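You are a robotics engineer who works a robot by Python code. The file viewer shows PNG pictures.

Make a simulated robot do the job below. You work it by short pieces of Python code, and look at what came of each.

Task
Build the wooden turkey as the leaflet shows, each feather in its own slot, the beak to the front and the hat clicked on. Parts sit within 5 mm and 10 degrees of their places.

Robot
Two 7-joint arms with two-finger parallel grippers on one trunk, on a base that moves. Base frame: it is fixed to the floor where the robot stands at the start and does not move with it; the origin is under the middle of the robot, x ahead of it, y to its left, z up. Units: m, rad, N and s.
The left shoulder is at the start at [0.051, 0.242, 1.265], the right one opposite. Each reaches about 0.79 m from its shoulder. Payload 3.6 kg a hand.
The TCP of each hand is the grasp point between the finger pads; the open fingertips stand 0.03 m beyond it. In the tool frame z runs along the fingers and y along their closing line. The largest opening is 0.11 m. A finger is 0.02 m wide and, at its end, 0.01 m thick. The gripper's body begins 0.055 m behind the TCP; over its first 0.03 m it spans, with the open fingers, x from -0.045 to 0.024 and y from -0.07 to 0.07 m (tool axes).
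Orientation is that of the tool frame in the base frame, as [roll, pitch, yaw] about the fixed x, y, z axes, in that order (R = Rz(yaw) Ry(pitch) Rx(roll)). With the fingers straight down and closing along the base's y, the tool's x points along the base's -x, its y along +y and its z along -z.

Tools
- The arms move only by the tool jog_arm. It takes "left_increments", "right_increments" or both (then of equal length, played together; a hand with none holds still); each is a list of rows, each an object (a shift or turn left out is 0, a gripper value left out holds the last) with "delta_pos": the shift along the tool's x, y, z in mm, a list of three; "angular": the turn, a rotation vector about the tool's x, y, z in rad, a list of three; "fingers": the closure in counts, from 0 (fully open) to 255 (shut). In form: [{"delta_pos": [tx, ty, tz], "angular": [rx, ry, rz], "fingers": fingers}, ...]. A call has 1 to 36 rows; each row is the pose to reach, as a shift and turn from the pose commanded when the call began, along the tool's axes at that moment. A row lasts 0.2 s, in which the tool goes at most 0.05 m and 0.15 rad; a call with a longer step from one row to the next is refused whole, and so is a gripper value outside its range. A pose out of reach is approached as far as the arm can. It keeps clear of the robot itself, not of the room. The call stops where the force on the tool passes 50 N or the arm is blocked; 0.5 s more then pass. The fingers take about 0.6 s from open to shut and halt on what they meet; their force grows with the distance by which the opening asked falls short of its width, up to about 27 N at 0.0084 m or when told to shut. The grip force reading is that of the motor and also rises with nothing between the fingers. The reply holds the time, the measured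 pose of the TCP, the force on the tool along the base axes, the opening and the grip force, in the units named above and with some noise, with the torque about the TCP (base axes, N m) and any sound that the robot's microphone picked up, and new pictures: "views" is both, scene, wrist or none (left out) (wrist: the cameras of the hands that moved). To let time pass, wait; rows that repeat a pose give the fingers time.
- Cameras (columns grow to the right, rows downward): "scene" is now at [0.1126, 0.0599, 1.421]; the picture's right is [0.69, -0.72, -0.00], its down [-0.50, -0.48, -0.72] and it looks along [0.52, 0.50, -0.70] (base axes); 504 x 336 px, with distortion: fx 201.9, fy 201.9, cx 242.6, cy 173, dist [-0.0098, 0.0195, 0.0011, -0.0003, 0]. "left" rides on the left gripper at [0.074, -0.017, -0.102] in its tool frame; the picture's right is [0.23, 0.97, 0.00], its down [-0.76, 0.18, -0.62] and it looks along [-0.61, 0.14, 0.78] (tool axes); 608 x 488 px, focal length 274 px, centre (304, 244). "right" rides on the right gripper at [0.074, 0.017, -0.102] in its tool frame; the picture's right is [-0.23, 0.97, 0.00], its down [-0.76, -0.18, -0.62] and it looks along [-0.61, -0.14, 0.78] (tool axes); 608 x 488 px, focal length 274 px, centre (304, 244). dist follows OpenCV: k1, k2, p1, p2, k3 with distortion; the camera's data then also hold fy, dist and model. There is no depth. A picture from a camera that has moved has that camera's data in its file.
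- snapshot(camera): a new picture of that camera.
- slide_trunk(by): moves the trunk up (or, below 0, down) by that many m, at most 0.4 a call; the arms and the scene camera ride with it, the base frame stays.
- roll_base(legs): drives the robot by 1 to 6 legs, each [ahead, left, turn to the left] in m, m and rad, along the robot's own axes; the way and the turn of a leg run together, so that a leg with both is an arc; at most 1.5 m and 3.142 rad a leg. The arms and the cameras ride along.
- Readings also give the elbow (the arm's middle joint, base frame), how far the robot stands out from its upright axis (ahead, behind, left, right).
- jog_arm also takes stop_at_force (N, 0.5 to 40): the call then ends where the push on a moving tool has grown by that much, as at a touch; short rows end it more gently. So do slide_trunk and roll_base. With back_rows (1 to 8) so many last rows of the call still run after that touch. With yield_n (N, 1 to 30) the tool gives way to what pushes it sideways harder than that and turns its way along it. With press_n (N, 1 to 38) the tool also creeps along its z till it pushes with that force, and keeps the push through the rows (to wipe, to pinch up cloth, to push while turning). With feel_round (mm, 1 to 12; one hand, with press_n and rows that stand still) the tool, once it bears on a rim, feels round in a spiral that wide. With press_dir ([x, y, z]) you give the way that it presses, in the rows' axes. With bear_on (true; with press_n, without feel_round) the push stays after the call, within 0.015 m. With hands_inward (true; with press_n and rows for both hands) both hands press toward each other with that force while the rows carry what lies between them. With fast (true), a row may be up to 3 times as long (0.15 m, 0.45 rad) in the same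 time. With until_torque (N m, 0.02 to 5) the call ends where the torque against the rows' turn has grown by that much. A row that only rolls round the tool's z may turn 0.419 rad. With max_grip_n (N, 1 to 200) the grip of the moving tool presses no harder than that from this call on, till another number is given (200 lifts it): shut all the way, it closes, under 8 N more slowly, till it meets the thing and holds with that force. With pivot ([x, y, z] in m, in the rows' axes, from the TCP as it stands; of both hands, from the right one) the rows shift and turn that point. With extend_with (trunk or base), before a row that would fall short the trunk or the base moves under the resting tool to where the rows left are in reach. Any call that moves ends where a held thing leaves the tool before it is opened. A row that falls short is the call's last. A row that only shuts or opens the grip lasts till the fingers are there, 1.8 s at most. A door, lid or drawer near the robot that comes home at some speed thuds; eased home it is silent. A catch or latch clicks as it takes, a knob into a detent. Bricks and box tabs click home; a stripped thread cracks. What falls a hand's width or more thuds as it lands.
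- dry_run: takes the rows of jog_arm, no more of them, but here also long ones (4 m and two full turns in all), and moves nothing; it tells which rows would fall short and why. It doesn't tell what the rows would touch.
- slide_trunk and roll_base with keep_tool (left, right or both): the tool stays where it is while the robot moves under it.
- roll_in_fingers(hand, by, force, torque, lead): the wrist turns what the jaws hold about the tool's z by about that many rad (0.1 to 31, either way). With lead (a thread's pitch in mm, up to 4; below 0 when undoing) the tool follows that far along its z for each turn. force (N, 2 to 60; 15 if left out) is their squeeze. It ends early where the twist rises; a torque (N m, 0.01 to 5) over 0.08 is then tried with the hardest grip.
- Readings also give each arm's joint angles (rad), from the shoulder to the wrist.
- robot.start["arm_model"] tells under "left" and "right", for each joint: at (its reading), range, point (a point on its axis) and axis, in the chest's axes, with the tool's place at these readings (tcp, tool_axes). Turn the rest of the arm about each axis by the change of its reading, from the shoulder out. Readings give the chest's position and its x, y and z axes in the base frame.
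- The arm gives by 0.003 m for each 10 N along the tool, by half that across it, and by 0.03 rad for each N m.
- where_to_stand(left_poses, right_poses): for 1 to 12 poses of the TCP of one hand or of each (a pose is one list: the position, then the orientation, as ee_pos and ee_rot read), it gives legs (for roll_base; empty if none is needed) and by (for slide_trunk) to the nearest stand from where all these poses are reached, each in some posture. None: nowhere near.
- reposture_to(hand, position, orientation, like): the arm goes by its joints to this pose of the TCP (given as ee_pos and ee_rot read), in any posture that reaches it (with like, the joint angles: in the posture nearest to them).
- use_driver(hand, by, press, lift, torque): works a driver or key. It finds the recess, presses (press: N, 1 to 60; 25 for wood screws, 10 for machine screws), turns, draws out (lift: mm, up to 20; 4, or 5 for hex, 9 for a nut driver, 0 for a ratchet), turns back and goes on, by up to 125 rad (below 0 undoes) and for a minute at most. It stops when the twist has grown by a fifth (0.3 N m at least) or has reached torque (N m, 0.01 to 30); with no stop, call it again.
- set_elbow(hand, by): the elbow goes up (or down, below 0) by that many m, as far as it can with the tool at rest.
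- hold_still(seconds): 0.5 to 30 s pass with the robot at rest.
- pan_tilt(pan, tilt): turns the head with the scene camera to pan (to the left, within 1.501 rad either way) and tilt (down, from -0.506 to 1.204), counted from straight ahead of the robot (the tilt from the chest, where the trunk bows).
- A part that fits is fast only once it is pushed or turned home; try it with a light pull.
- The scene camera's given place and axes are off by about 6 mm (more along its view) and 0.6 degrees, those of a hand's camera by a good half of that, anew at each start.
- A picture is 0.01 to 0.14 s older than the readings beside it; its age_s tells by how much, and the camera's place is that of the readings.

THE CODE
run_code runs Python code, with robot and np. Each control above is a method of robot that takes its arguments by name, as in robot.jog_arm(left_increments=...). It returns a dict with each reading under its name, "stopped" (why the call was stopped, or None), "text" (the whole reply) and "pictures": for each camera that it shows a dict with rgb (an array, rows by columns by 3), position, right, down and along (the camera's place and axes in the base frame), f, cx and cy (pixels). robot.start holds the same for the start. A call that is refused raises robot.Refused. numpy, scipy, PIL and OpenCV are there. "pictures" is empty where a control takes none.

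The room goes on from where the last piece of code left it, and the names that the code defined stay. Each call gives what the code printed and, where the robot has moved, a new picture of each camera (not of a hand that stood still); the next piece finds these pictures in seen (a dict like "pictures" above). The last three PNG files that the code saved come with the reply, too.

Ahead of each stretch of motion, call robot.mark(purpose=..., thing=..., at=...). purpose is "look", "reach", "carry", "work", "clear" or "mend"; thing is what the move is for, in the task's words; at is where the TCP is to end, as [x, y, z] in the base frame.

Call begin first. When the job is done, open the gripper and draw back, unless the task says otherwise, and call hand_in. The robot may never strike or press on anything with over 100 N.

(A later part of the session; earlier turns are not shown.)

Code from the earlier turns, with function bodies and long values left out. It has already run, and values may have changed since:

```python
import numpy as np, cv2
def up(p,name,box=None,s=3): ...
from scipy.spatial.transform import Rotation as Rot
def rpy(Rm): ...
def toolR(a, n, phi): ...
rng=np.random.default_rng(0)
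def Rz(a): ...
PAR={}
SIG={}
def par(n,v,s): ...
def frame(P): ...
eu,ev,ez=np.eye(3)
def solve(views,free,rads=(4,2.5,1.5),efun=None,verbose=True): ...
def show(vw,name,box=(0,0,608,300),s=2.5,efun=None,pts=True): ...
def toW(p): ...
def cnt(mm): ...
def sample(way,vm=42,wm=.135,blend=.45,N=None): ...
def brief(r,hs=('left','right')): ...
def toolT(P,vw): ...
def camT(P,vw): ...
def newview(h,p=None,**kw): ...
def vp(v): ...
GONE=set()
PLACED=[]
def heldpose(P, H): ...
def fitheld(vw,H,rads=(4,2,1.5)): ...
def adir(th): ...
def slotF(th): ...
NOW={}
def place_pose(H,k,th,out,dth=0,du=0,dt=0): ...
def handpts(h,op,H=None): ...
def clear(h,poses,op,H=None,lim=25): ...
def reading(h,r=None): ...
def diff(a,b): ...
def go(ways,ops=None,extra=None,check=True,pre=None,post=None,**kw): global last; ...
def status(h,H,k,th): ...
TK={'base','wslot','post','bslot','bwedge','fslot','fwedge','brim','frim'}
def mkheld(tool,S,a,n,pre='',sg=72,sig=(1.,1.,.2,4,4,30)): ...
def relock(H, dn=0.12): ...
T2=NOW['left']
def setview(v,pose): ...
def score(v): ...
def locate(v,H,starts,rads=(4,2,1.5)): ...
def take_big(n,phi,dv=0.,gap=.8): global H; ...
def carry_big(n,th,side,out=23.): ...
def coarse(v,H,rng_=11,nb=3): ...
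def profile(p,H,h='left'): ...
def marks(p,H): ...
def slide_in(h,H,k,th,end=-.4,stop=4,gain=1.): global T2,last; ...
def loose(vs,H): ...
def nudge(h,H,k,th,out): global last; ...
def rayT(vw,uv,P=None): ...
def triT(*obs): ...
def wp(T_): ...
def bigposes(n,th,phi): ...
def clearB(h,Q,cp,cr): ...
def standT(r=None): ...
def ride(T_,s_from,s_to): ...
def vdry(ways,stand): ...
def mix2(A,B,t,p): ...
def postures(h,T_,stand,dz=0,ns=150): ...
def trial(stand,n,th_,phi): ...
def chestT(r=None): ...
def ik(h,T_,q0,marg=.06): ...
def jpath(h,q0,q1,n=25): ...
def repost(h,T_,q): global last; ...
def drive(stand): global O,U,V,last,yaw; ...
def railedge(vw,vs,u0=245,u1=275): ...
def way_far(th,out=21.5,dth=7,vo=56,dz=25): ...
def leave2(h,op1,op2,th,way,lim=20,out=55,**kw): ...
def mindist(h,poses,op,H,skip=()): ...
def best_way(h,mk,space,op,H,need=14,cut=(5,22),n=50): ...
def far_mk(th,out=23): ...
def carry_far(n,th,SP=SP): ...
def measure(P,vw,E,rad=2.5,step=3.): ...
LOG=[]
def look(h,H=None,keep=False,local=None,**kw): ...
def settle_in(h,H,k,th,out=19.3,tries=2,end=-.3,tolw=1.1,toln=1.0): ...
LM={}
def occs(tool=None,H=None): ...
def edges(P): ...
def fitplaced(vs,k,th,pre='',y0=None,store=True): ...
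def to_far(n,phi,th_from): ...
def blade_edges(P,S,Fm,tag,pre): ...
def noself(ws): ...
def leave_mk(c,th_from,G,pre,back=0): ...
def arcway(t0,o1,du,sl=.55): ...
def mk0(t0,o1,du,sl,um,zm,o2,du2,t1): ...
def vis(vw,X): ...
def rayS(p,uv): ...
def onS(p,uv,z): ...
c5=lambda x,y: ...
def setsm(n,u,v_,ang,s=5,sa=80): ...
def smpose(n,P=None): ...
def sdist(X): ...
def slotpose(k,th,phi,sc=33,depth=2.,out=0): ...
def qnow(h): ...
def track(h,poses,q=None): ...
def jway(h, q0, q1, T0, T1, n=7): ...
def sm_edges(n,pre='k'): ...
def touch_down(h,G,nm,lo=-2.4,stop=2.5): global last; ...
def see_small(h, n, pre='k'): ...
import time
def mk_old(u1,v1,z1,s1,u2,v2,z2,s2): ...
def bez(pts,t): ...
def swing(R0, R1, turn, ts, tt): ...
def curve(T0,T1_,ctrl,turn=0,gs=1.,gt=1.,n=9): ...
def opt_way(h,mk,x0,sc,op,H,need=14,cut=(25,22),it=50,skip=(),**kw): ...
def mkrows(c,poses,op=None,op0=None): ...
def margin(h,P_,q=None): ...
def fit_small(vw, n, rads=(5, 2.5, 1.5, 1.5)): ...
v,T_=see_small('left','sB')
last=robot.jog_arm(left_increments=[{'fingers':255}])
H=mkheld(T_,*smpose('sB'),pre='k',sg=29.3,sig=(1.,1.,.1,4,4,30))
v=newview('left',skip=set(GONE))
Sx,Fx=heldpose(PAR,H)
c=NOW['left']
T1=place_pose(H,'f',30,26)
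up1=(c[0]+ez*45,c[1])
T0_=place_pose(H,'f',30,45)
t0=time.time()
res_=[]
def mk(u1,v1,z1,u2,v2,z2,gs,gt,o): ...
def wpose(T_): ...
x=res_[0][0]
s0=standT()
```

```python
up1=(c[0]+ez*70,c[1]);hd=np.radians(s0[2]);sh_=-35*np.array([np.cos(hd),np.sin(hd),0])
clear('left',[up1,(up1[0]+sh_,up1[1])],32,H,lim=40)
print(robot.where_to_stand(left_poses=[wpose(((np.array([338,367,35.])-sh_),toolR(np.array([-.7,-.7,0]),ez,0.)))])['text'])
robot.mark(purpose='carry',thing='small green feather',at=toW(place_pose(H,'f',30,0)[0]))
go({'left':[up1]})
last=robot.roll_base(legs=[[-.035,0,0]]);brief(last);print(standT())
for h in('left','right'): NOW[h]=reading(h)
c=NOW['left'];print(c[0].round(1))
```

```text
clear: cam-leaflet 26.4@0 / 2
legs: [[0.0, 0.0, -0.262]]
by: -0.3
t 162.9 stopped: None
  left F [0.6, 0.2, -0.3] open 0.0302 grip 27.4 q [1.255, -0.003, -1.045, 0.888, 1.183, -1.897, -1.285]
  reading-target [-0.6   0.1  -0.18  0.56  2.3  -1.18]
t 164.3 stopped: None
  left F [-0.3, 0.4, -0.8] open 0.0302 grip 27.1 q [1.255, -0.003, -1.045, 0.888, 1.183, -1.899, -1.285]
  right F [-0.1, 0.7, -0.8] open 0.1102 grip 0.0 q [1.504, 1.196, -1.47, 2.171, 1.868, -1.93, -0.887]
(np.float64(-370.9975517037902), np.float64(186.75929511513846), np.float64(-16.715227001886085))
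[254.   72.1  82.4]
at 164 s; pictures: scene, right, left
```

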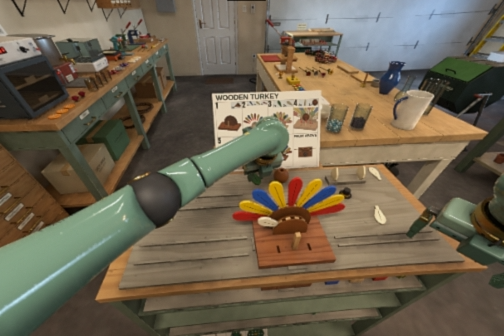

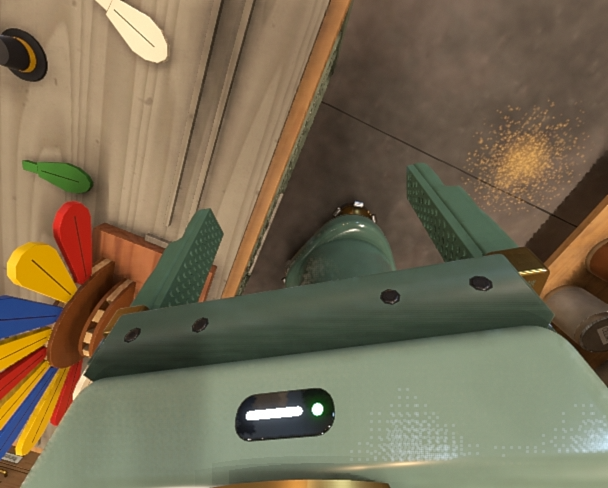

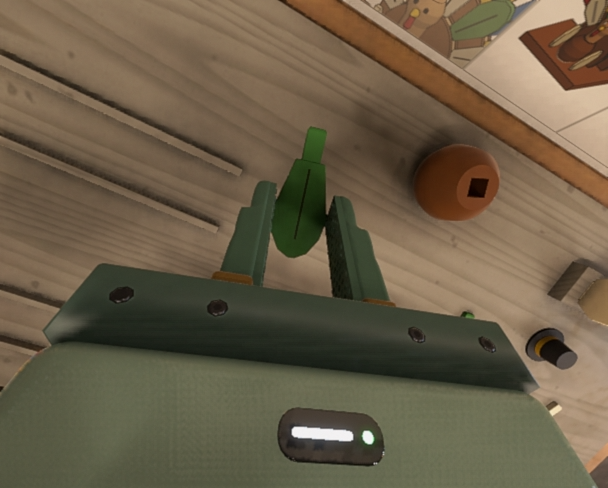

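```python
vB3=newview('left',skip=set(GONE));vR3=newview('right',skip=set(GONE))
up1=c;t0=time.time();res_=[]
def mk(u1,v1,z1,u2,v2,z2,gs,gt,o): return curve(up1,place_pose(H,'f',30,o),[[u1,v1,z1],[u2,v2,z2]],-1,abs(gs),abs(gt))[1:]+[T1]
for x in([280,200,200,35,165,235,.5,.7,65],[270,210,190,40,200,220,.6,.8,65],[280,200,220,30,160,225,.4,.7,70],[260,220,170,40,220,215,.7,.7,60],[270,190,210,40,170,230,.7,.9,65],[270,230,150,45,210,250,.5,.7,60]):
    w=mk(*x);P_=sample([c]+w,wm=.14);cl=mindist('left',sample([c]+w,vm=14,wm=.08)[1:-3],32,H)
    m,e,Q=margin('left',P_[::2]+P_[-1:]);t=robot.dry_run(left_increments=mkrows(c,P_[:36]))['text'];res_.append((x,cl,t,Q,e))
    print(x,len(P_),t[27:100] if 'every' not in t else t,'cl %.0f'%cl,Q[:,3].max().round(2),Q[:,5].min().round(2),Q[-1,[0,6]].round(2),round(e,3))
```

```text
[280, 200, 200, 35, 165, 235, 0.5, 0.7, 65] 28 every row is in reach cl 9 2.26 -2.16 [0.3  1.99] 0.0
[270, 210, 190, 40, 200, 220, 0.6, 0.8, 65] 28 every row is in reach cl 13 2.3 -2.22 [0.32 2.01] 0.0
[280, 200, 220, 30, 160, 225, 0.4, 0.7, 70] 28 every row is in reach cl 10 2.27 -2.08 [0.26 1.94] 0.0
[260, 220, 170, 40, 220, 215, 0.7, 0.7, 60] 28 every row is in reach cl 11 2.31 -2.27 [0.34 2.05] 0.0
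[270, 190, 210, 40, 170, 230, 0.7, 0.9, 65] 28 every row is in reach cl 14 2.26 -2.36 [0.37 2.09] 0.0
[270, 230, 150, 45, 210, 250, 0.5, 0.7, 60] 28 every row is in reach cl 14 2.32 -2.09 [0.27 1.94] 0.0
at 164 s; pictures: scene
```

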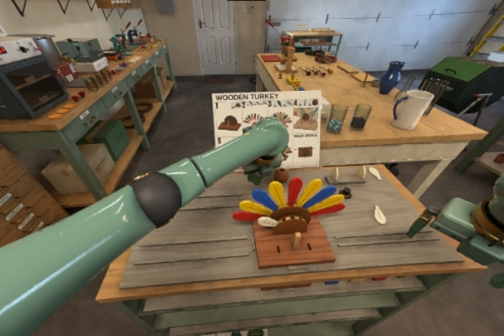

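```python
T1=place_pose(H,'f',30,28)
def mk(u1,v1,z1,u2,v2,z2,gs,gt,o):
    e_=place_pose(H,'f',30,o);return curve(up1,(e_[0]-eu*8,e_[1]),[[u1,v1,z1],[u2,v2,z2]],-1,abs(gs),abs(gt))[1:]+[T1]
w=opt_way('left',mk,[280,230,190,35,215,250,.6,.8,62],[15,15,15,12,15,15,.05,.05,3],32,H,need=20,cut=(10,25),it=45,wm=.14)
clear('left',sample([c]+w,vm=10,wm=.05),32,H)
go({'left':w},wm=.14)
v=look('left',H);q=status('left',H,'f',30);show(v,'a.png',(60,0,560,290),3,efun=lambda P:edges(P))
```

```text
path clear 21.5 length 401 [277.56, 217.84, 187.23, 36.54, 176.34, 259.94, 0.75, 0.91, 59.42]
clear: finger-f+60 8.2@74, held-arcf 11.2@74, held-f+60 15.2@74, held-arcb 19.1@74, held-b+36 21.4@59, finger-b+18 22.6@74, finger-b+36 22.8@74, held-b+18 23.1@74, finger-b+54 23.6@74, held-b+54 24.4@60 / 75
t 170.0 stopped: None
  left F [0.2, -0.1, -0.4] open 0.0305 grip 26.4 q [0.379, 0.017, -1.021, 1.95, -0.291, -1.745, 2.087]
  reading-target [ 1.43 -1.01 -0.59  1.48 -1.99 -3.27]
n, med|r|: [(63, 0.24)]
in hand (a,w,n mm; roll,pitch,yaw mrad): [-0.37  0.01  0.15 -1.69  2.18  4.52] +- [0.09 0.04 0.04 3.94 3.97 1.85]
score 182 view offset [-1.34  0.81 -2.55  1.89 -1.35  0.31] +- [0.05 0.05 0.03]
  vs readings [-1.57  0.9  -2.09]
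quill end (out,w,n): [10.08  1.27  0.13] shoulder: [26.93  1.36  0.11] axis tilt mrad [ 5.5 -1.7] roll -6.4
at 170 s; pictures: scene, left, a.png
```

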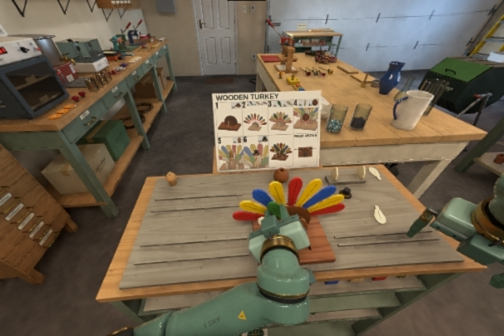

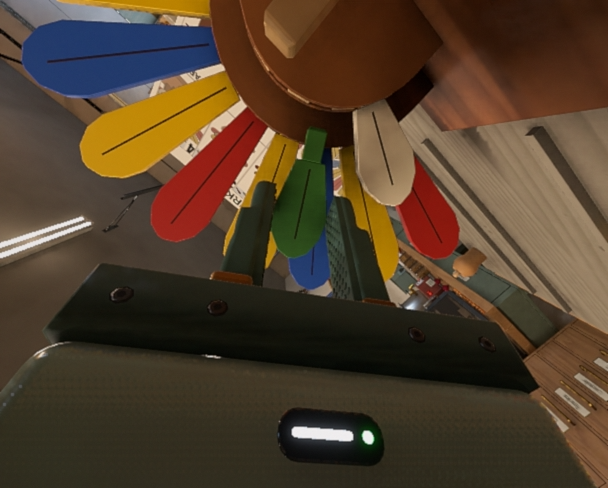

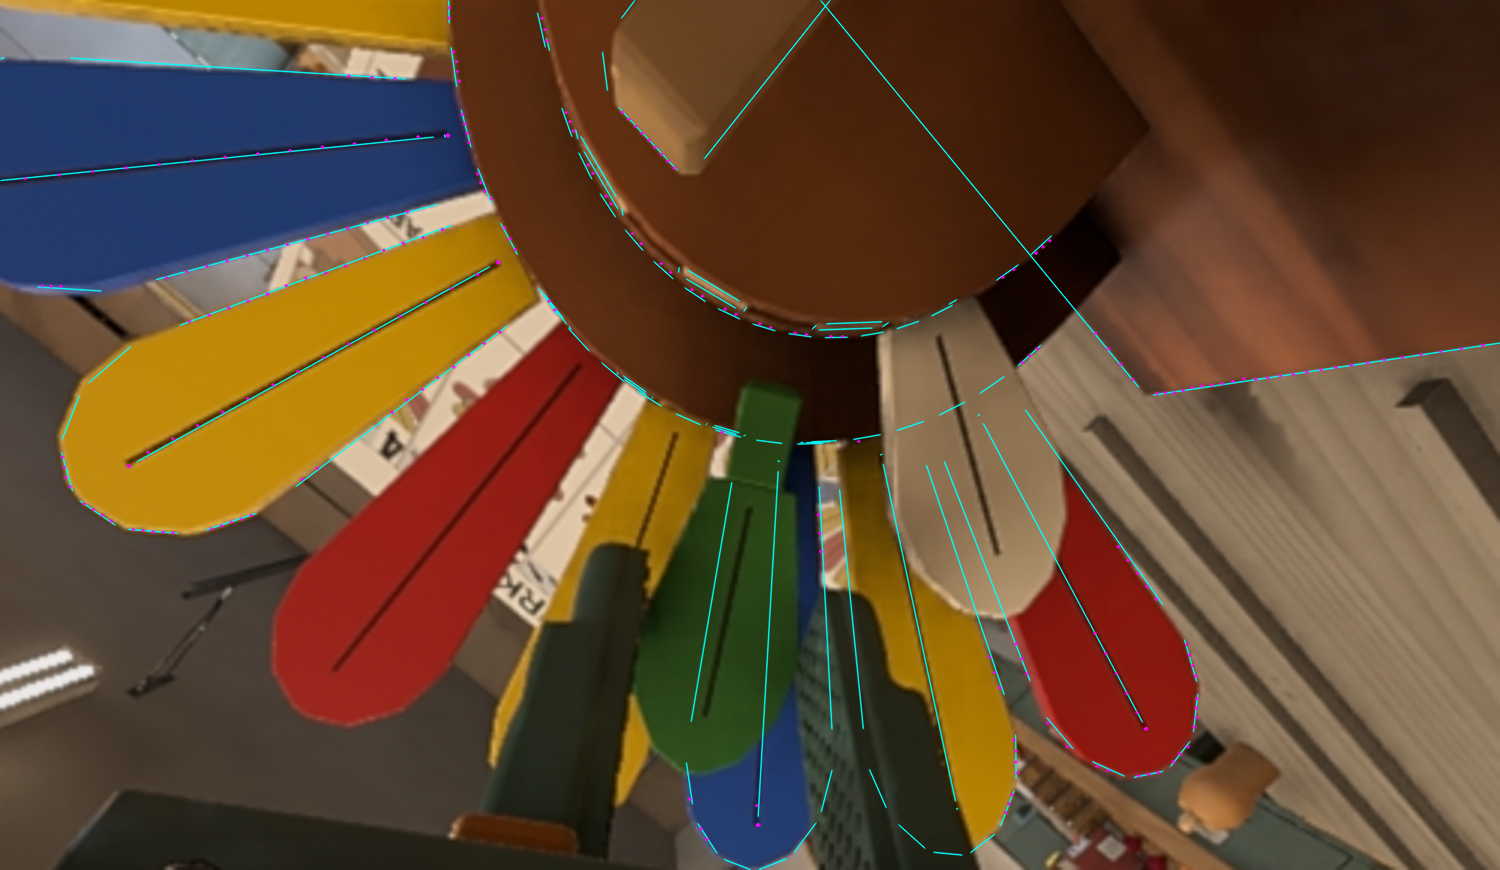

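```python
fitplaced([dict(v,occ=[o for o in v['occ'] if o[0]=='Held'])],'f',60,'k',store=True)
fitplaced(noself([v]),'b',0,'',y0=30,store=False)
S,Fm,_=LM['Lf+60'];Tf=place_pose(H,'f',30,0)
X=handpts('left',32)['finger']@Tf[1].T+Tf[0];Y=(X-S)@Fm;hw=np.interp(Y[:,0],[0,29.3,42.6,52.5,56],[8,16,13.9,8,0]);k=(np.abs(Y[:,2])<3)&(Y[:,0]<56);print('finger to neighbour',(np.abs(Y[k,1])-hw[k]).min().round(1))
v,q,ok=settle_in('left',H,'f',30);print(ok)
```

```text
Lf+60 pts 76 shoulder (out,w,n) [0.  0.8 0.6] lean in plane 3.0, out of plane 1.9 deg middle off [-0.   2.3  1.5]
Lb+0 pts 74 shoulder (out,w,n) [-0.2  0.  -0.1] lean in plane -0.0, out of plane 0.5 deg middle off [-0.2 -0.   0.3]
finger to neighbour -2.6
n, med|r|: [(62, 0.26)]
in hand (a,w,n mm; roll,pitch,yaw mrad): [-0.42  0.01  0.15 -1.6   2.4   5.88] +- [0.09 0.04 0.04 3.94 3.97 1.9 ]
score 237 view offset [-1.62 -0.51 -2.16  1.04  0.26  1.79] +- [0.04 0.04 0.03]
  vs readings [-1.61 -0.05 -1.99]
seen-target [-0.44  0.08  1.32  2.19  2.76  0.41] reading [ 0.6  -1.51  2.9  -1.75  4.12 -3.37]
quill end (out,w,n): [ 3.52 -0.49  0.57] shoulder: [20.37 -0.41  0.5 ] axis tilt mrad [ 4.6 -4.1] roll -4.6
quill end (out,w,n): [ 3.52 -0.49  0.57] shoulder: [20.37 -0.41  0.5 ] axis tilt mrad [ 4.6 -4.1] roll -4.6
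t 173.1 stopped: None
  left F [-1.0, 0.9, 0.6] open 0.0305 grip 27.0 q [0.38, -0.002, -1.042, 1.854, -0.34, -1.691, 2.136]
  F (a,w,n): [1.1 0.8 0.6]
n, med|r|: [(45, 0.33)]
in hand (a,w,n mm; roll,pitch,yaw mrad): [-0.37 -0.05  0.16 -2.02  0.65  7.8 ] +- [0.09 0.04 0.04 3.95 3.98 3.23]
score 251 view offset [-0.8   0.42 -1.47  4.58  2.01  2.79] +- [0.04 0.03 0.02]
  vs readings [-0.81  0.18 -1.23]
quill end (out,w,n): [-15.23  -0.54  -0.08] shoulder: [ 1.62 -0.37 -0.12] axis tilt mrad [ 9.7 -2.3] roll -3.6
True
at 173 s; pictures: scene, left
```

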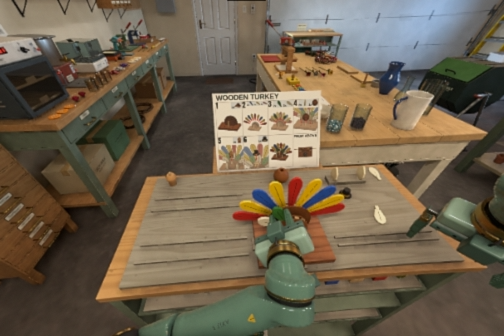

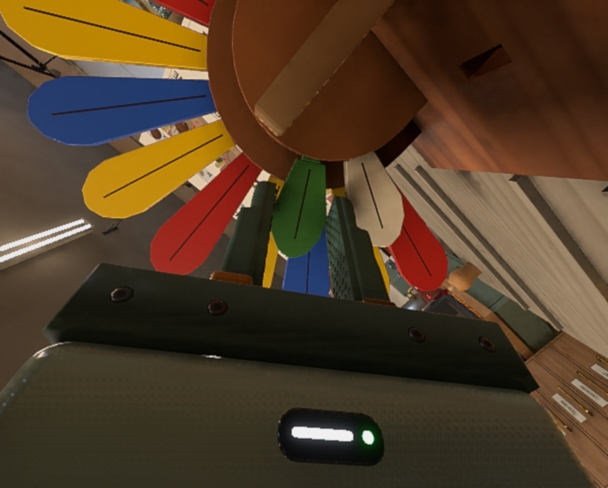

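```python
show(v,'a.png',(250,110,430,270),7,efun=lambda P:edges(P))
r=robot.hold_still(seconds=.5);print(np.array(r['left_contact_force'])@frame(PAR)[1]@slotF(30))
old=LM['Lf+60'];fitplaced(noself([v]),'f',60,'k',store=False);print(slotF(30)[:,1])
```

```text
[ 0.3582 -0.7795  1.6291]
Lf+60 pts 55 shoulder (out,w,n) [0.1 0.8 0.3] lean in plane 5.0, out of plane -0.4 deg middle off [0.  3.2 0.1]
[ 0.     0.866 -0.5  ]
at 174 s; pictures: scene, a.png
```

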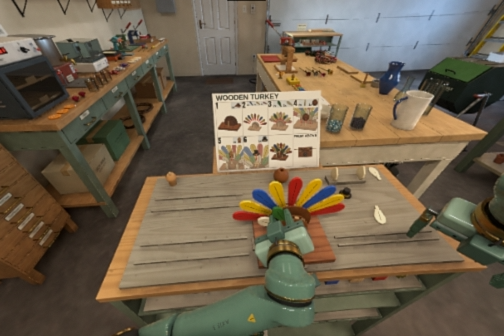

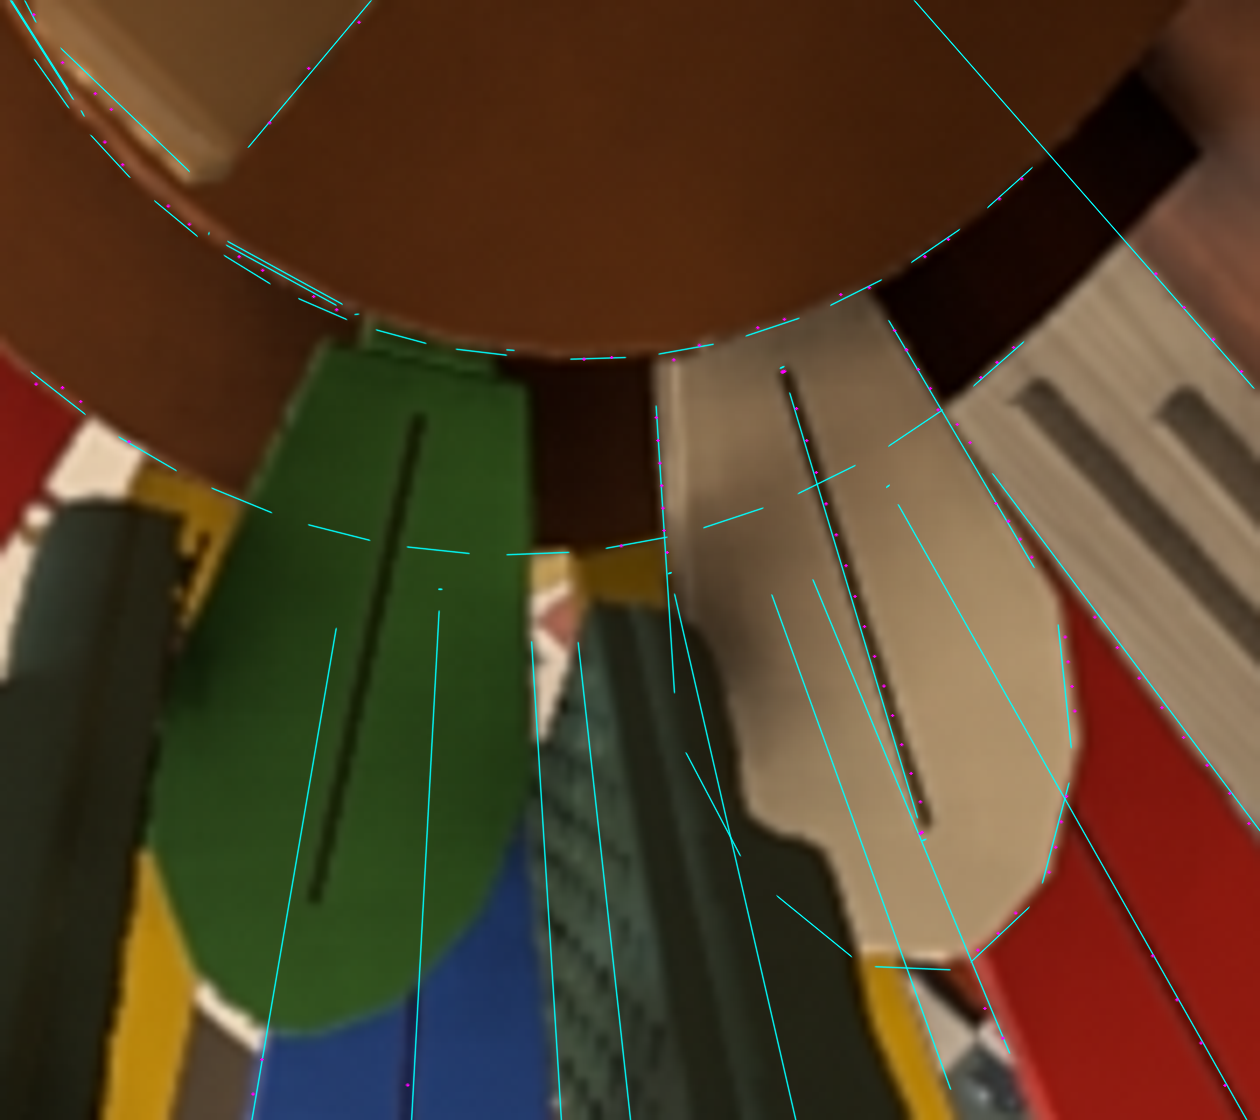

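```python
def topR(az,lean=0.,side=0.):
    # fingers down, camera toward azimuth az; lean>0: the hand leans toward its camera's side
    a=-np.array([np.cos(np.radians(az)),np.sin(np.radians(az)),0]);Rm=toolR(a,ez,-np.radians(lean));return Rm@Rot.from_rotvec([np.radians(side),0,0]).as_matrix()
s1=standT();print(s1,chestT()[0].round(0))
for st in(s1,s0,(-340,150,-5),(-340,100,10),(-340,50,22)):
    for az in(15,45,75):
        for lean in(0,-10):
            Rm=topR(az,lean);T_=(np.array([338,367,14.])-Rm[:,2]*18,Rm);q,m,el=postures('left',T_,st,ns=60)
            i=np.where(q[:,5]<0)[0] if len(q) else []
            print(np.round(st),az,lean,len(i),(q[i[np.argmax(m[i])]].round(2).tolist(),m[i].max().round(2)) if len(i) else '')
```

```text
(np.float64(-370.9975517037902), np.float64(186.75929511513846), np.float64(-16.715227001886085)) [-343.  175.  357.]
[-371.  187.  -17.] 15 0 0 
[-371.  187.  -17.] 15 -10 16 ([1.07, 0.41, -0.51, 0.8, 1.13, -1.84, -1.97], np.float64(0.76))
[-371.  187.  -17.] 45 0 0 
[-371.  187.  -17.] 45 -10 14 ([1.1, 0.28, -0.3, 0.67, 0.86, -1.9, -1.5], np.float64(0.63))
[-371.  187.  -17.] 75 0 0 
[-371.  187.  -17.] 75 -10 0 
[-339.  173.  -17.] 15 0 10 ([1.04, 0.37, -0.3, 0.79, 1.18, -2.11, -1.93], np.float64(0.75))
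[-339.  173.  -17.] 15 -10 7 ([1.33, 0.74, -1.45, 1.09, 1.7, -1.51, -1.76], np.float64(1.05))
[-339.  173.  -17.] 45 0 17 ([1.41, 0.62, -1.55, 0.79, 1.99, -1.6, -1.42], np.float64(0.75))
[-339.  173.  -17.] 45 -10 13 ([1.14, 0.61, -0.98, 1.0, 1.49, -1.84, -1.21], np.float64(0.97))
[-339.  173.  -17.] 75 0 17 ([1.47, 0.62, -1.72, 0.79, 2.09, -1.52, -0.92], np.float64(0.75))
[-339.  173.  -17.] 75 -10 19 ([1.34, 0.58, -1.4, 0.85, 1.74, -1.74, -0.72], np.float64(0.82))
[-340  150   -5] 15 0 0 
[-340  150   -5] 15 -10 15 ([1.48, 0.33, -1.77, 0.62, 1.95, -1.35, -2.08], np.float64(0.58))
[-340  150   -5] 45 0 0 
[-340  150   -5] 45 -10 14 ([1.49, 0.19, -1.93, 0.41, 2.1, -1.41, -1.61], np.float64(0.37))
[-340  150   -5] 75 0 0 
[-340  150   -5] 75 -10 0 
[-340  100   10] 15 0 0 
[-340  100   10] 15 -10 0 
[-340  100   10] 45 0 0 
[-340  100   10] 45 -10 0 
[-340  100   10] 75 0 0 
[-340  100   10] 75 -10 0 
[-340   50   22] 15 0 0 
[-340   50   22] 15 -10 0 
[-340   50   22] 45 0 0 
[-340   50   22] 45 -10 0 
[-340   50   22] 75 0 0 
[-340   50   22] 75 -10 0
at 174 s; pictures: none, as the robot has not moved
```

```python
PLACED.append(('f',30,'k'));F0=slotF(30);c=NOW['left']=T2
rel=[(c[0]-F0[:,1]*1.2+F0[:,2]*.6,c[1]),(c[0]-F0[:,1]*2+F0[:,2]*1,c[1])]
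p2=(rel[1][0]+adir(30)*40-eu*2,c[1])
Rh=topR(45);preH=(np.array([338,367,100.])+sh_,Rh)
NOW['left']=rel[1];c=NOW['left']
def mk(u1,v1,z1,u2,v2,z2,gs,gt): return curve(p2,preH,[[u1,v1,z1],[u2,v2,z2]],1,abs(gs),abs(gt))
print(swing(p2[1],Rh,1,1,1)[1])
w=opt_way('left',mk,[55,170,240,220,330,220,1.1,1.1],[15,20,20,20,20,20,.1,.1],60,None,need=20,cut=(55,20),it=45,wm=.14)
if w:
    P_=sample([c]+w,wm=.14);m,e,Q=margin('left',P_[::2]+P_[-1:]);print(len(P_),m,e,Q[-1].round(2));clear('left',sample([c]+w,vm=10,wm=.05)[5:],60)
```

```text
2.720093380346616
path clear 20.5 length 480 [51.6, 192.75, 239.91, 244.82, 281.6, 156.8, 0.74, 0.98]
24 [1.52 0.06 1.54 0.24 1.88 0.06 0.91] 0.020391357263198063 [ 1.09  0.21  0.13  0.91  0.98 -2.49 -1.33]
clear: finger-b+36 16.8@13, finger-b+54 22.2@2, finger-b+18 22.7@6, finger-f+30 24.0@2 / 60
at 174 s; pictures: scene
```

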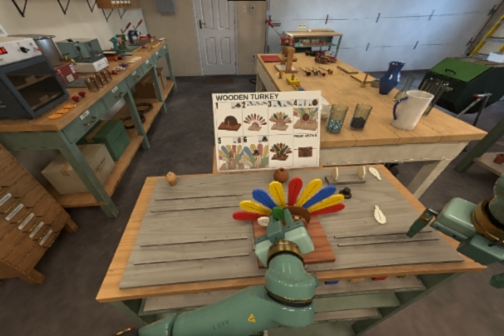

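```python
c=NOW['left']=T2
rows=mkrows(c,rel+sample([rel[1],p2],vm=14));rows[0]['fingers']=int(round(cnt(36)))
robot.mark(purpose='clear',thing='small green feather',at=toW(p2[0]))
last=robot.jog_arm(left_increments=rows);brief(last,['left']);NOW['left']=p2
TK.discard('Lf+60');LM.pop('Lf+60')
v=look('left',None,local=True);vv=dict(v,occ=[])
fitplaced([vv],'f',60,'k');fitplaced([vv],'f',30,'k');show(v,'a.png',(150,0,520,290),3.5,efun=lambda P:edges(P))
```

```text
t 175.5 stopped: None
  left F [-0.1, -0.3, 0.3] open 0.0357 grip 0.0 q [0.368, 0.012, -1.011, 1.997, -0.279, -1.772, 2.058]
score 195 view offset [-0.5  -1.07 -2.15  1.27 -1.79 -0.45] +- [0.05 0.06 0.03]
  vs readings [-0.23 -0.74 -2.09]
Lf+60 pts 78 shoulder (out,w,n) [0.1 0.8 0.5] lean in plane 2.7, out of plane 1.8 deg middle off [0.1 2.2 1.4]
Lf+30 pts 77 shoulder (out,w,n) [-0.1  0.9 -0.3] lean in plane 3.6, out of plane -0.2 deg middle off [-0.1  2.6 -0.4]
at 175 s; pictures: scene, left, a.png
```

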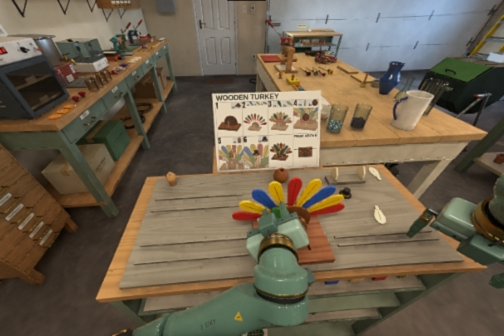

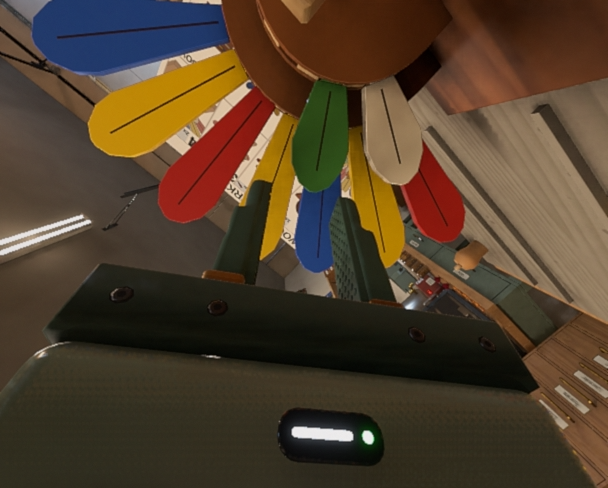

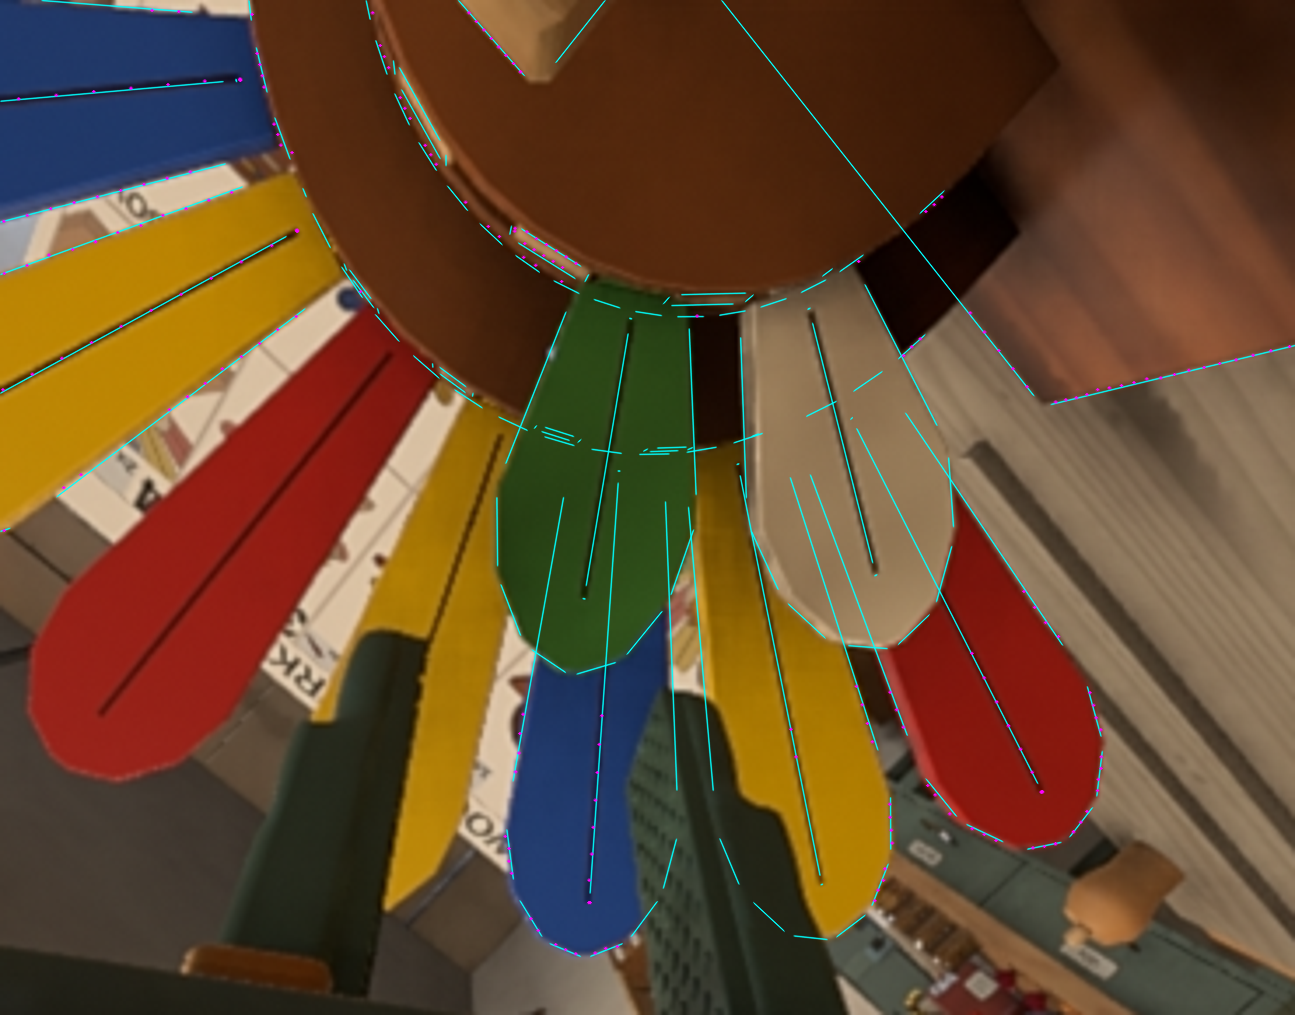

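```python
c=NOW['left']
def mk(u1,v1,z1,u2,v2,z2,gs,gt): return curve(c,preH,[[u1,v1,z1],[u2,v2,z2]],1,abs(gs),abs(gt))[1:]
best=None
for x in([45,190,250,245,290,170,1.1,1.],[40,190,260,245,290,190,1.25,1.],[45,200,255,245,290,160,.95,1.]):
    w=mk(*x);P_=sample([c]+w,wm=.14);m,e,Q=margin('left',P_[::2]+P_[-1:]);t=robot.dry_run(left_increments=mkrows(c,P_))['text'];cl=mindist('left',sample([c]+w,vm=12,wm=.06)[3:],60,None);print(x,len(P_),t[:80],m,round(cl,1))
    if 'every row' in t and cl>16 and (best is None or m.min()>best[0]): best=(m.min(),w)
robot.mark(purpose='reach',thing='head',at=toW(np.array([338,367,32.])))
go({'left':best[1]},{'left':(66,8)},wm=.14)
last=robot.roll_base(legs=[[.035,0,0]]);brief(last);print(standT())
for h in('left','right'): NOW[h]=reading(h)
vH=newview('left',skip=set(GONE));up(vH['p'],'a.png',(150,60,470,300),4.5);print(NOW['left'][0].round(1))
```

```text
[45, 190, 250, 245, 290, 170, 1.1, 1.0] 23 every row is in reach [1.52 0.43 1.57 0.18 1.37 0.06 1.02] 26.0
[40, 190, 260, 245, 290, 190, 1.25, 1.0] 23 every row is in reach [1.53 0.43 1.57 0.16 1.36 0.12 1.02] 29.5
[45, 200, 255, 245, 290, 160, 0.95, 1.0] 23 every row is in reach [1.52 0.15 1.58 0.19 1.77 0.06 1.03] 27.2
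t 180.5 stopped: None
  left F [-0.4, -0.2, -0.5] open 0.0664 grip 0.1 q [1.124, 0.436, -0.377, 0.915, 1.47, -2.384, -1.159]
  reading-target [-0.02  0.94  1.33 -1.    3.25  2.86]
t 181.6 stopped: None
  left F [-0.7, 1.0, 0.2] open 0.0664 grip 0.0 q [1.122, 0.436, -0.377, 0.922, 1.468, -2.384, -1.154]
  right F [0.2, 0.1, 0.0] open 0.1102 grip 0.0 q [1.506, 1.196, -1.47, 2.171, 1.869, -1.932, -0.887]
(np.float64(-338.7441796600514), np.float64(174.93474473010616), np.float64(-16.772522781399168))
[336.6 367.1 102.3]
at 182 s; pictures: scene, right, left, a.png
```

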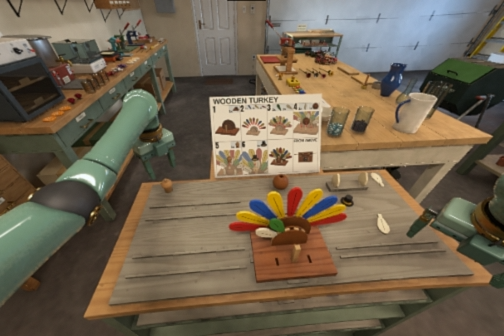

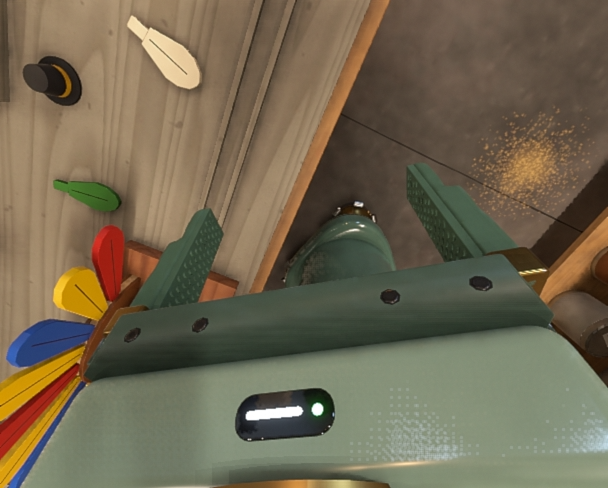

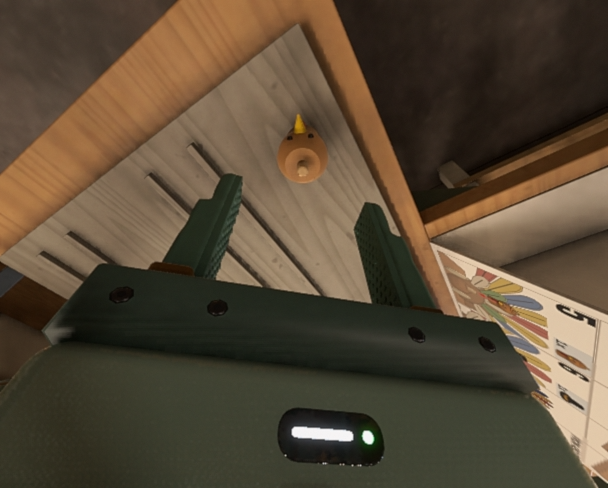

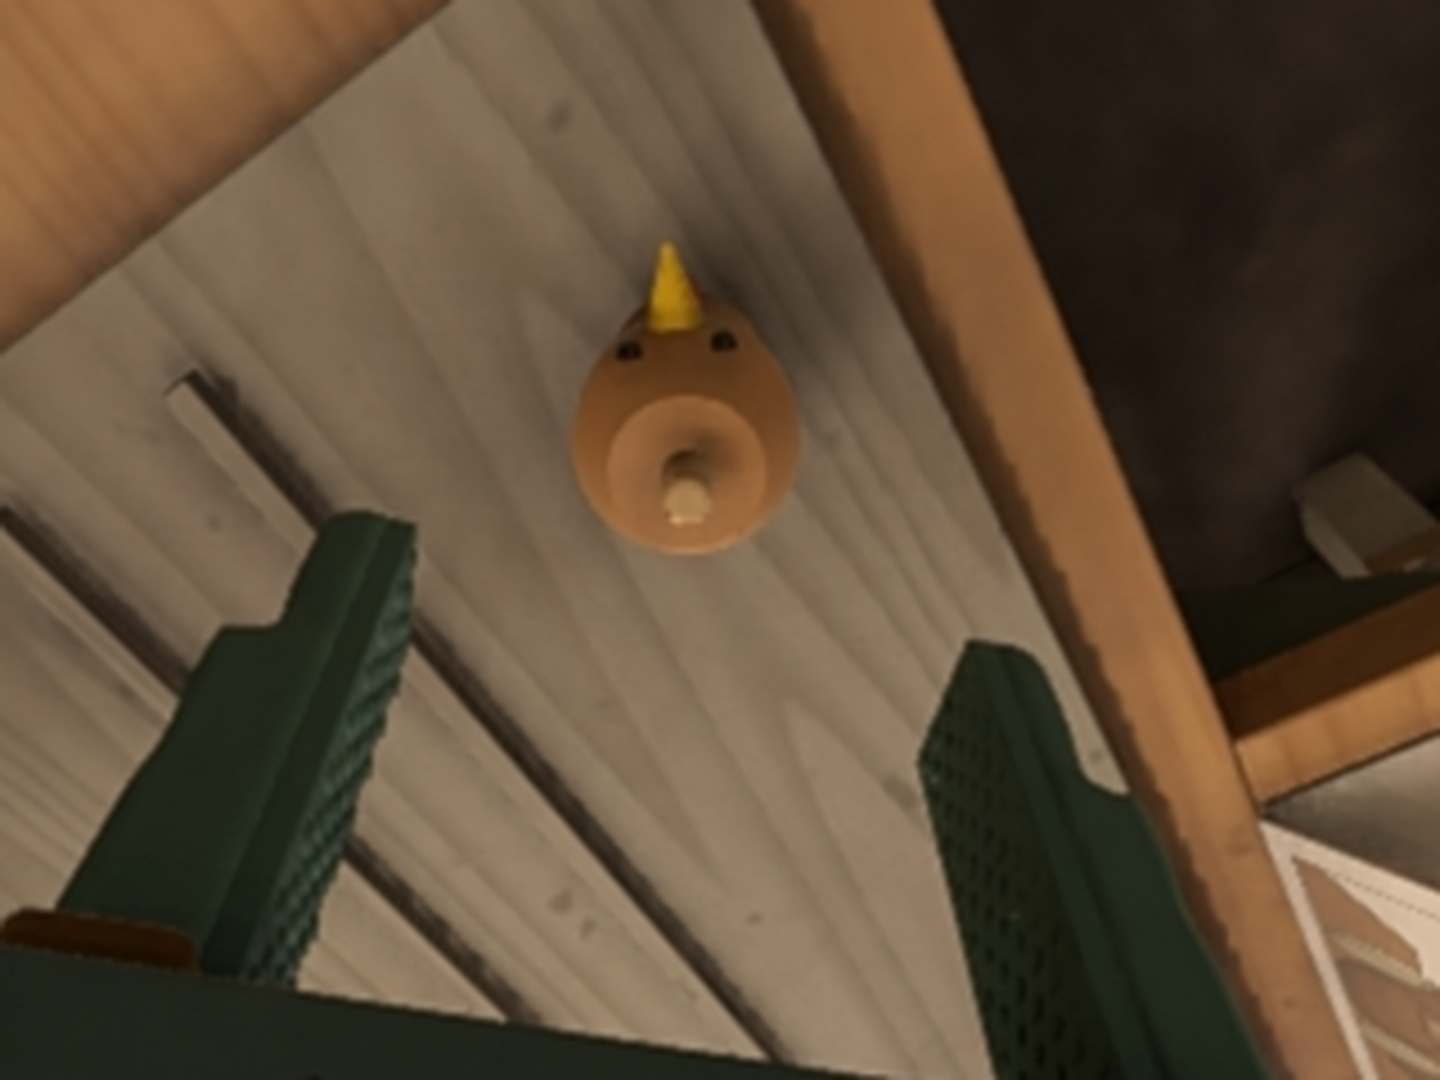

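```python
def onzT(vw,uv,z):
    o,d=rayT(vw,uv);return o+d*(z-o[2])/d[2]
z45=lambda x,y:(150+x/4.5-.5,60+y/4.5-.5)
for n,(x,y),z in(('peg',(687,500),39),('flat',(686,470),30),('flatL',(607,472),30),('flatR',(765,468),30),('tip',(667,243),14),('eyeL',(629,350),22),('eyeR',(723,341),22),('beakL',(648,330),15),('beakR',(704,322),15)): print(n,onzT(vH,z45(x,y),z).round(1))
def ring(C,Fm,r,tag,n=24,nrm=None,sel=None):
    E=[];c_=1/np.cos(np.pi/n*.6)
    for t in np.arange(n)*2*np.pi/n:
        if sel and not sel(t): continue
        f=lambda t:C+(Fm[:,0]*np.cos(t)+Fm[:,1]*np.sin(t))*r*(1+c_)/2
        E.append((f(t-np.pi/n*.6),f(t+np.pi/n*.6),'edge',Fm[:,2] if nrm is None else nrm,None,tag))
    return E
def sph(C,r,o,tag,n=28,sel=None):
    d=o-C;L=np.linalg.norm(d);d/=L;x=np.cross(d,[.3,.5,.1]);x/=np.linalg.norm(x);Fm=np.stack([x,np.cross(d,x),d],1)
    E=ring(C+d*r*r/L,Fm,r*np.sqrt(1-r*r/L/L),tag,n)
    return E if sel is None else [e if sel((e[0]+e[1])/2) else e[:2]+('none',)+e[3:] for e in E]
for k,x,s_ in(('Hu',338,5),('Hv',367,5),('Ha',1000,200),('HR',18.2,.6),('Hc',31,1.5),('Hr',11.7,1),('Ht',46,1.),('Hbz',30,2),('Hbl',31,3),('Hbr',4.6,1),('Hp',55,1),('Hpr',3.6,1)): par(k,x,s_)
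def head_model(P,B,Fm,o,tag='Head'):
    # B: middle of the neck's foot, Fm: [beak, side, up]
    x,y,z=Fm.T;E=ring(B+z*P['Ht'],Fm,P['Hr'],tag)
    E+=sph(B+z*P['Hc'],P['HR'],o,tag,sel=lambda X:((X-B)@x<9) and (X-B)@z<P['Ht']-5)
    tip=B+z*P['Hbz']+x*P['Hbl'];vd=(o-tip)/np.linalg.norm(o-tip);s_=np.cross(vd,x);s_/=np.linalg.norm(s_)
    for sg in(1,-1):
        b=B+z*P['Hbz']+x*18+sg*s_*P['Hbr'];t=tip+sg*s_*.6;E.append((b+(t-b)*.15,b+(t-b)*.9,'edge',vd,None,tag))
    for i in range(2): E.append((tip+s_*.3,tip-s_*.3,'edge',vd,None,tag))
    return E
def head_ef(vw):
    def ef(P): return head_model(P,np.array([P['Hu'],P['Hv'],-16]),Rz(np.degrees(P['Ha']/1000)),camT(P,vw)[0])
    return ef
print(Rz(90).round(1))
c0=onzT(vH,z45(686,470),30);t_=onzT(vH,z45(667,243),14)-c0;par('Hu',c0[0],5);par('Hv',c0[1],5);par('Ha',np.arctan2(t_[1],t_[0])*1000,200);par('Hbl',np.hypot(t_[0],t_[1]),3)
vH['tags']=None;vH['occ']=[]
sd=solve([vH],['Hu','Hv','Ha','HR','Hr','Hbl','Hbr','Hc'],rads=(2.5,1.5,1.5),efun=head_ef(vH));print({k:(round(PAR[k],2),round(float(s_),2)) for k,s_ in sd.items()})
show(vH,'a.png',(260,100,345,195),11,efun=head_ef(vH))
```

```text
peg [339.5 371.1  39. ]
flat [339.8 371.8  30. ]
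flatL [329.5 377.8  30. ]
flatR [350.  365.9  30. ]
tip [352.1 396.9  14. ]
eyeL [340.6 389.   22. ]
eyeR [353.  382.9  22. ]
beakL [343.2 388.3  15. ]
beakR [351.  384.8  15. ]
[[ 0. -1.  0.]
 [ 1.  0.  0.]
 [ 0.  0.  1.]]
n, med|r|: [(80, 0.1)]
{'Hu': (339.44, 0.06), 'Hv': (371.09, 0.07), 'Ha': (1117.14, 4.27), 'HR': (18.09, 0.08), 'Hr': (11.97, 0.06), 'Hbl': (28.51, 0.14), 'Hbr': (4.11, 0.17), 'Hc': (31.79, 0.34)}
at 182 s; pictures: a.png
```

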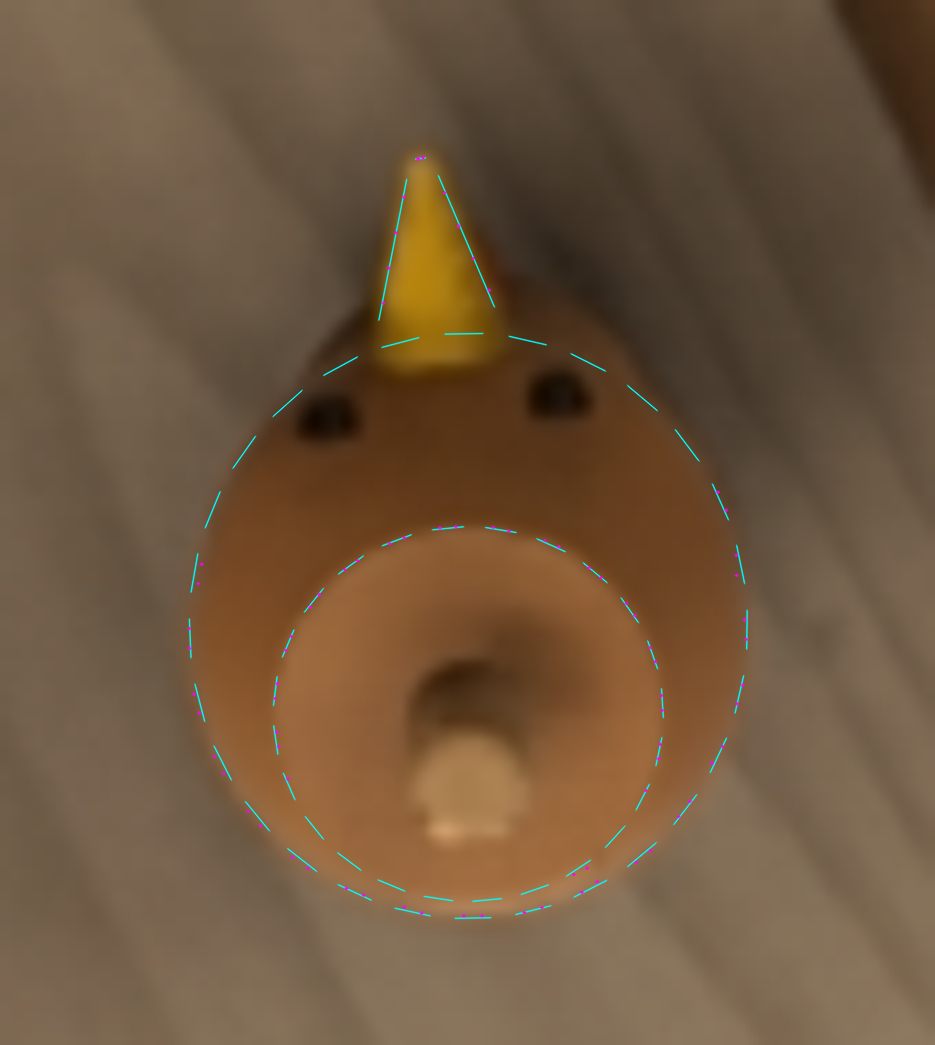

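```python
NOW['left']=toolT(PAR,vH);c=NOW['left']
Rh=topR(np.degrees(PAR['Ha']/1000));GH=(np.array([PAR['Hu'],PAR['Hv'],-16+32+17.])+Rh[:,1]*.6,Rh)
robot.mark(purpose='reach',thing='head',at=toW(GH[0]))
go({'left':[(GH[0]+ez*38,Rh),GH]},{'left':(54,0)},vm=22,wm=.12)
vH2=newview('left',skip=set(GONE));vH2['occ']=[];vH2['tags']=None
for i,k in enumerate(vp(vH2)): SIG[k]=(0,1.5 if i<3 else 1.5)
def both(P): return head_ef(vH2)(P)
sd=solve([vH2],vp(vH2),rads=(4,2.5,1.5,1.5),efun=both)
sd=solve([vH2],vp(vH2)+['Ha','Hbz','Hbl'],rads=(1.5,1.5),efun=both);print({k:(round(PAR[k],2),round(float(s_),2)) for k,s_ in sd.items()})
T_=toolT(PAR,vH2);print('ball centre in tool',((np.array([PAR['Hu'],PAR['Hv'],16])-T_[0])@T_[1]).round(2),diff(T_,GH))
show(vH2,'a.png',(230,110,380,270),7,efun=both)
```

```text
t 183.3 stopped: None
  left F [0.6, -0.4, -0.5] open 0.0543 grip 0.0 q [1.072, 0.415, -0.412, 0.766, 1.264, -2.059, -1.077]
  reading-target [ 1.72  2.61 -0.57 -0.26 -0.53  2.12]
n, med|r|: [(76, 0.2)]
n, med|r|: [(76, 0.09)]
{'V77_0': (0.11, 0.04), 'V77_1': (-0.35, 0.15), 'V77_2': (2.91, 0.2), 'V77_3': (-0.32, 1.46), 'V77_4': (-0.17, 1.41), 'V77_5': (0.0, 1.5), 'Ha': (1114.91, 6.0), 'Hbz': (29.08, 0.82), 'Hbl': (28.71, 0.35)}
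ball centre in tool [-2.88 -1.13 17.23] [ 1.69  2.36  0.24  0.45 -2.48  4.98]
at 183 s; pictures: scene, left, a.png
```

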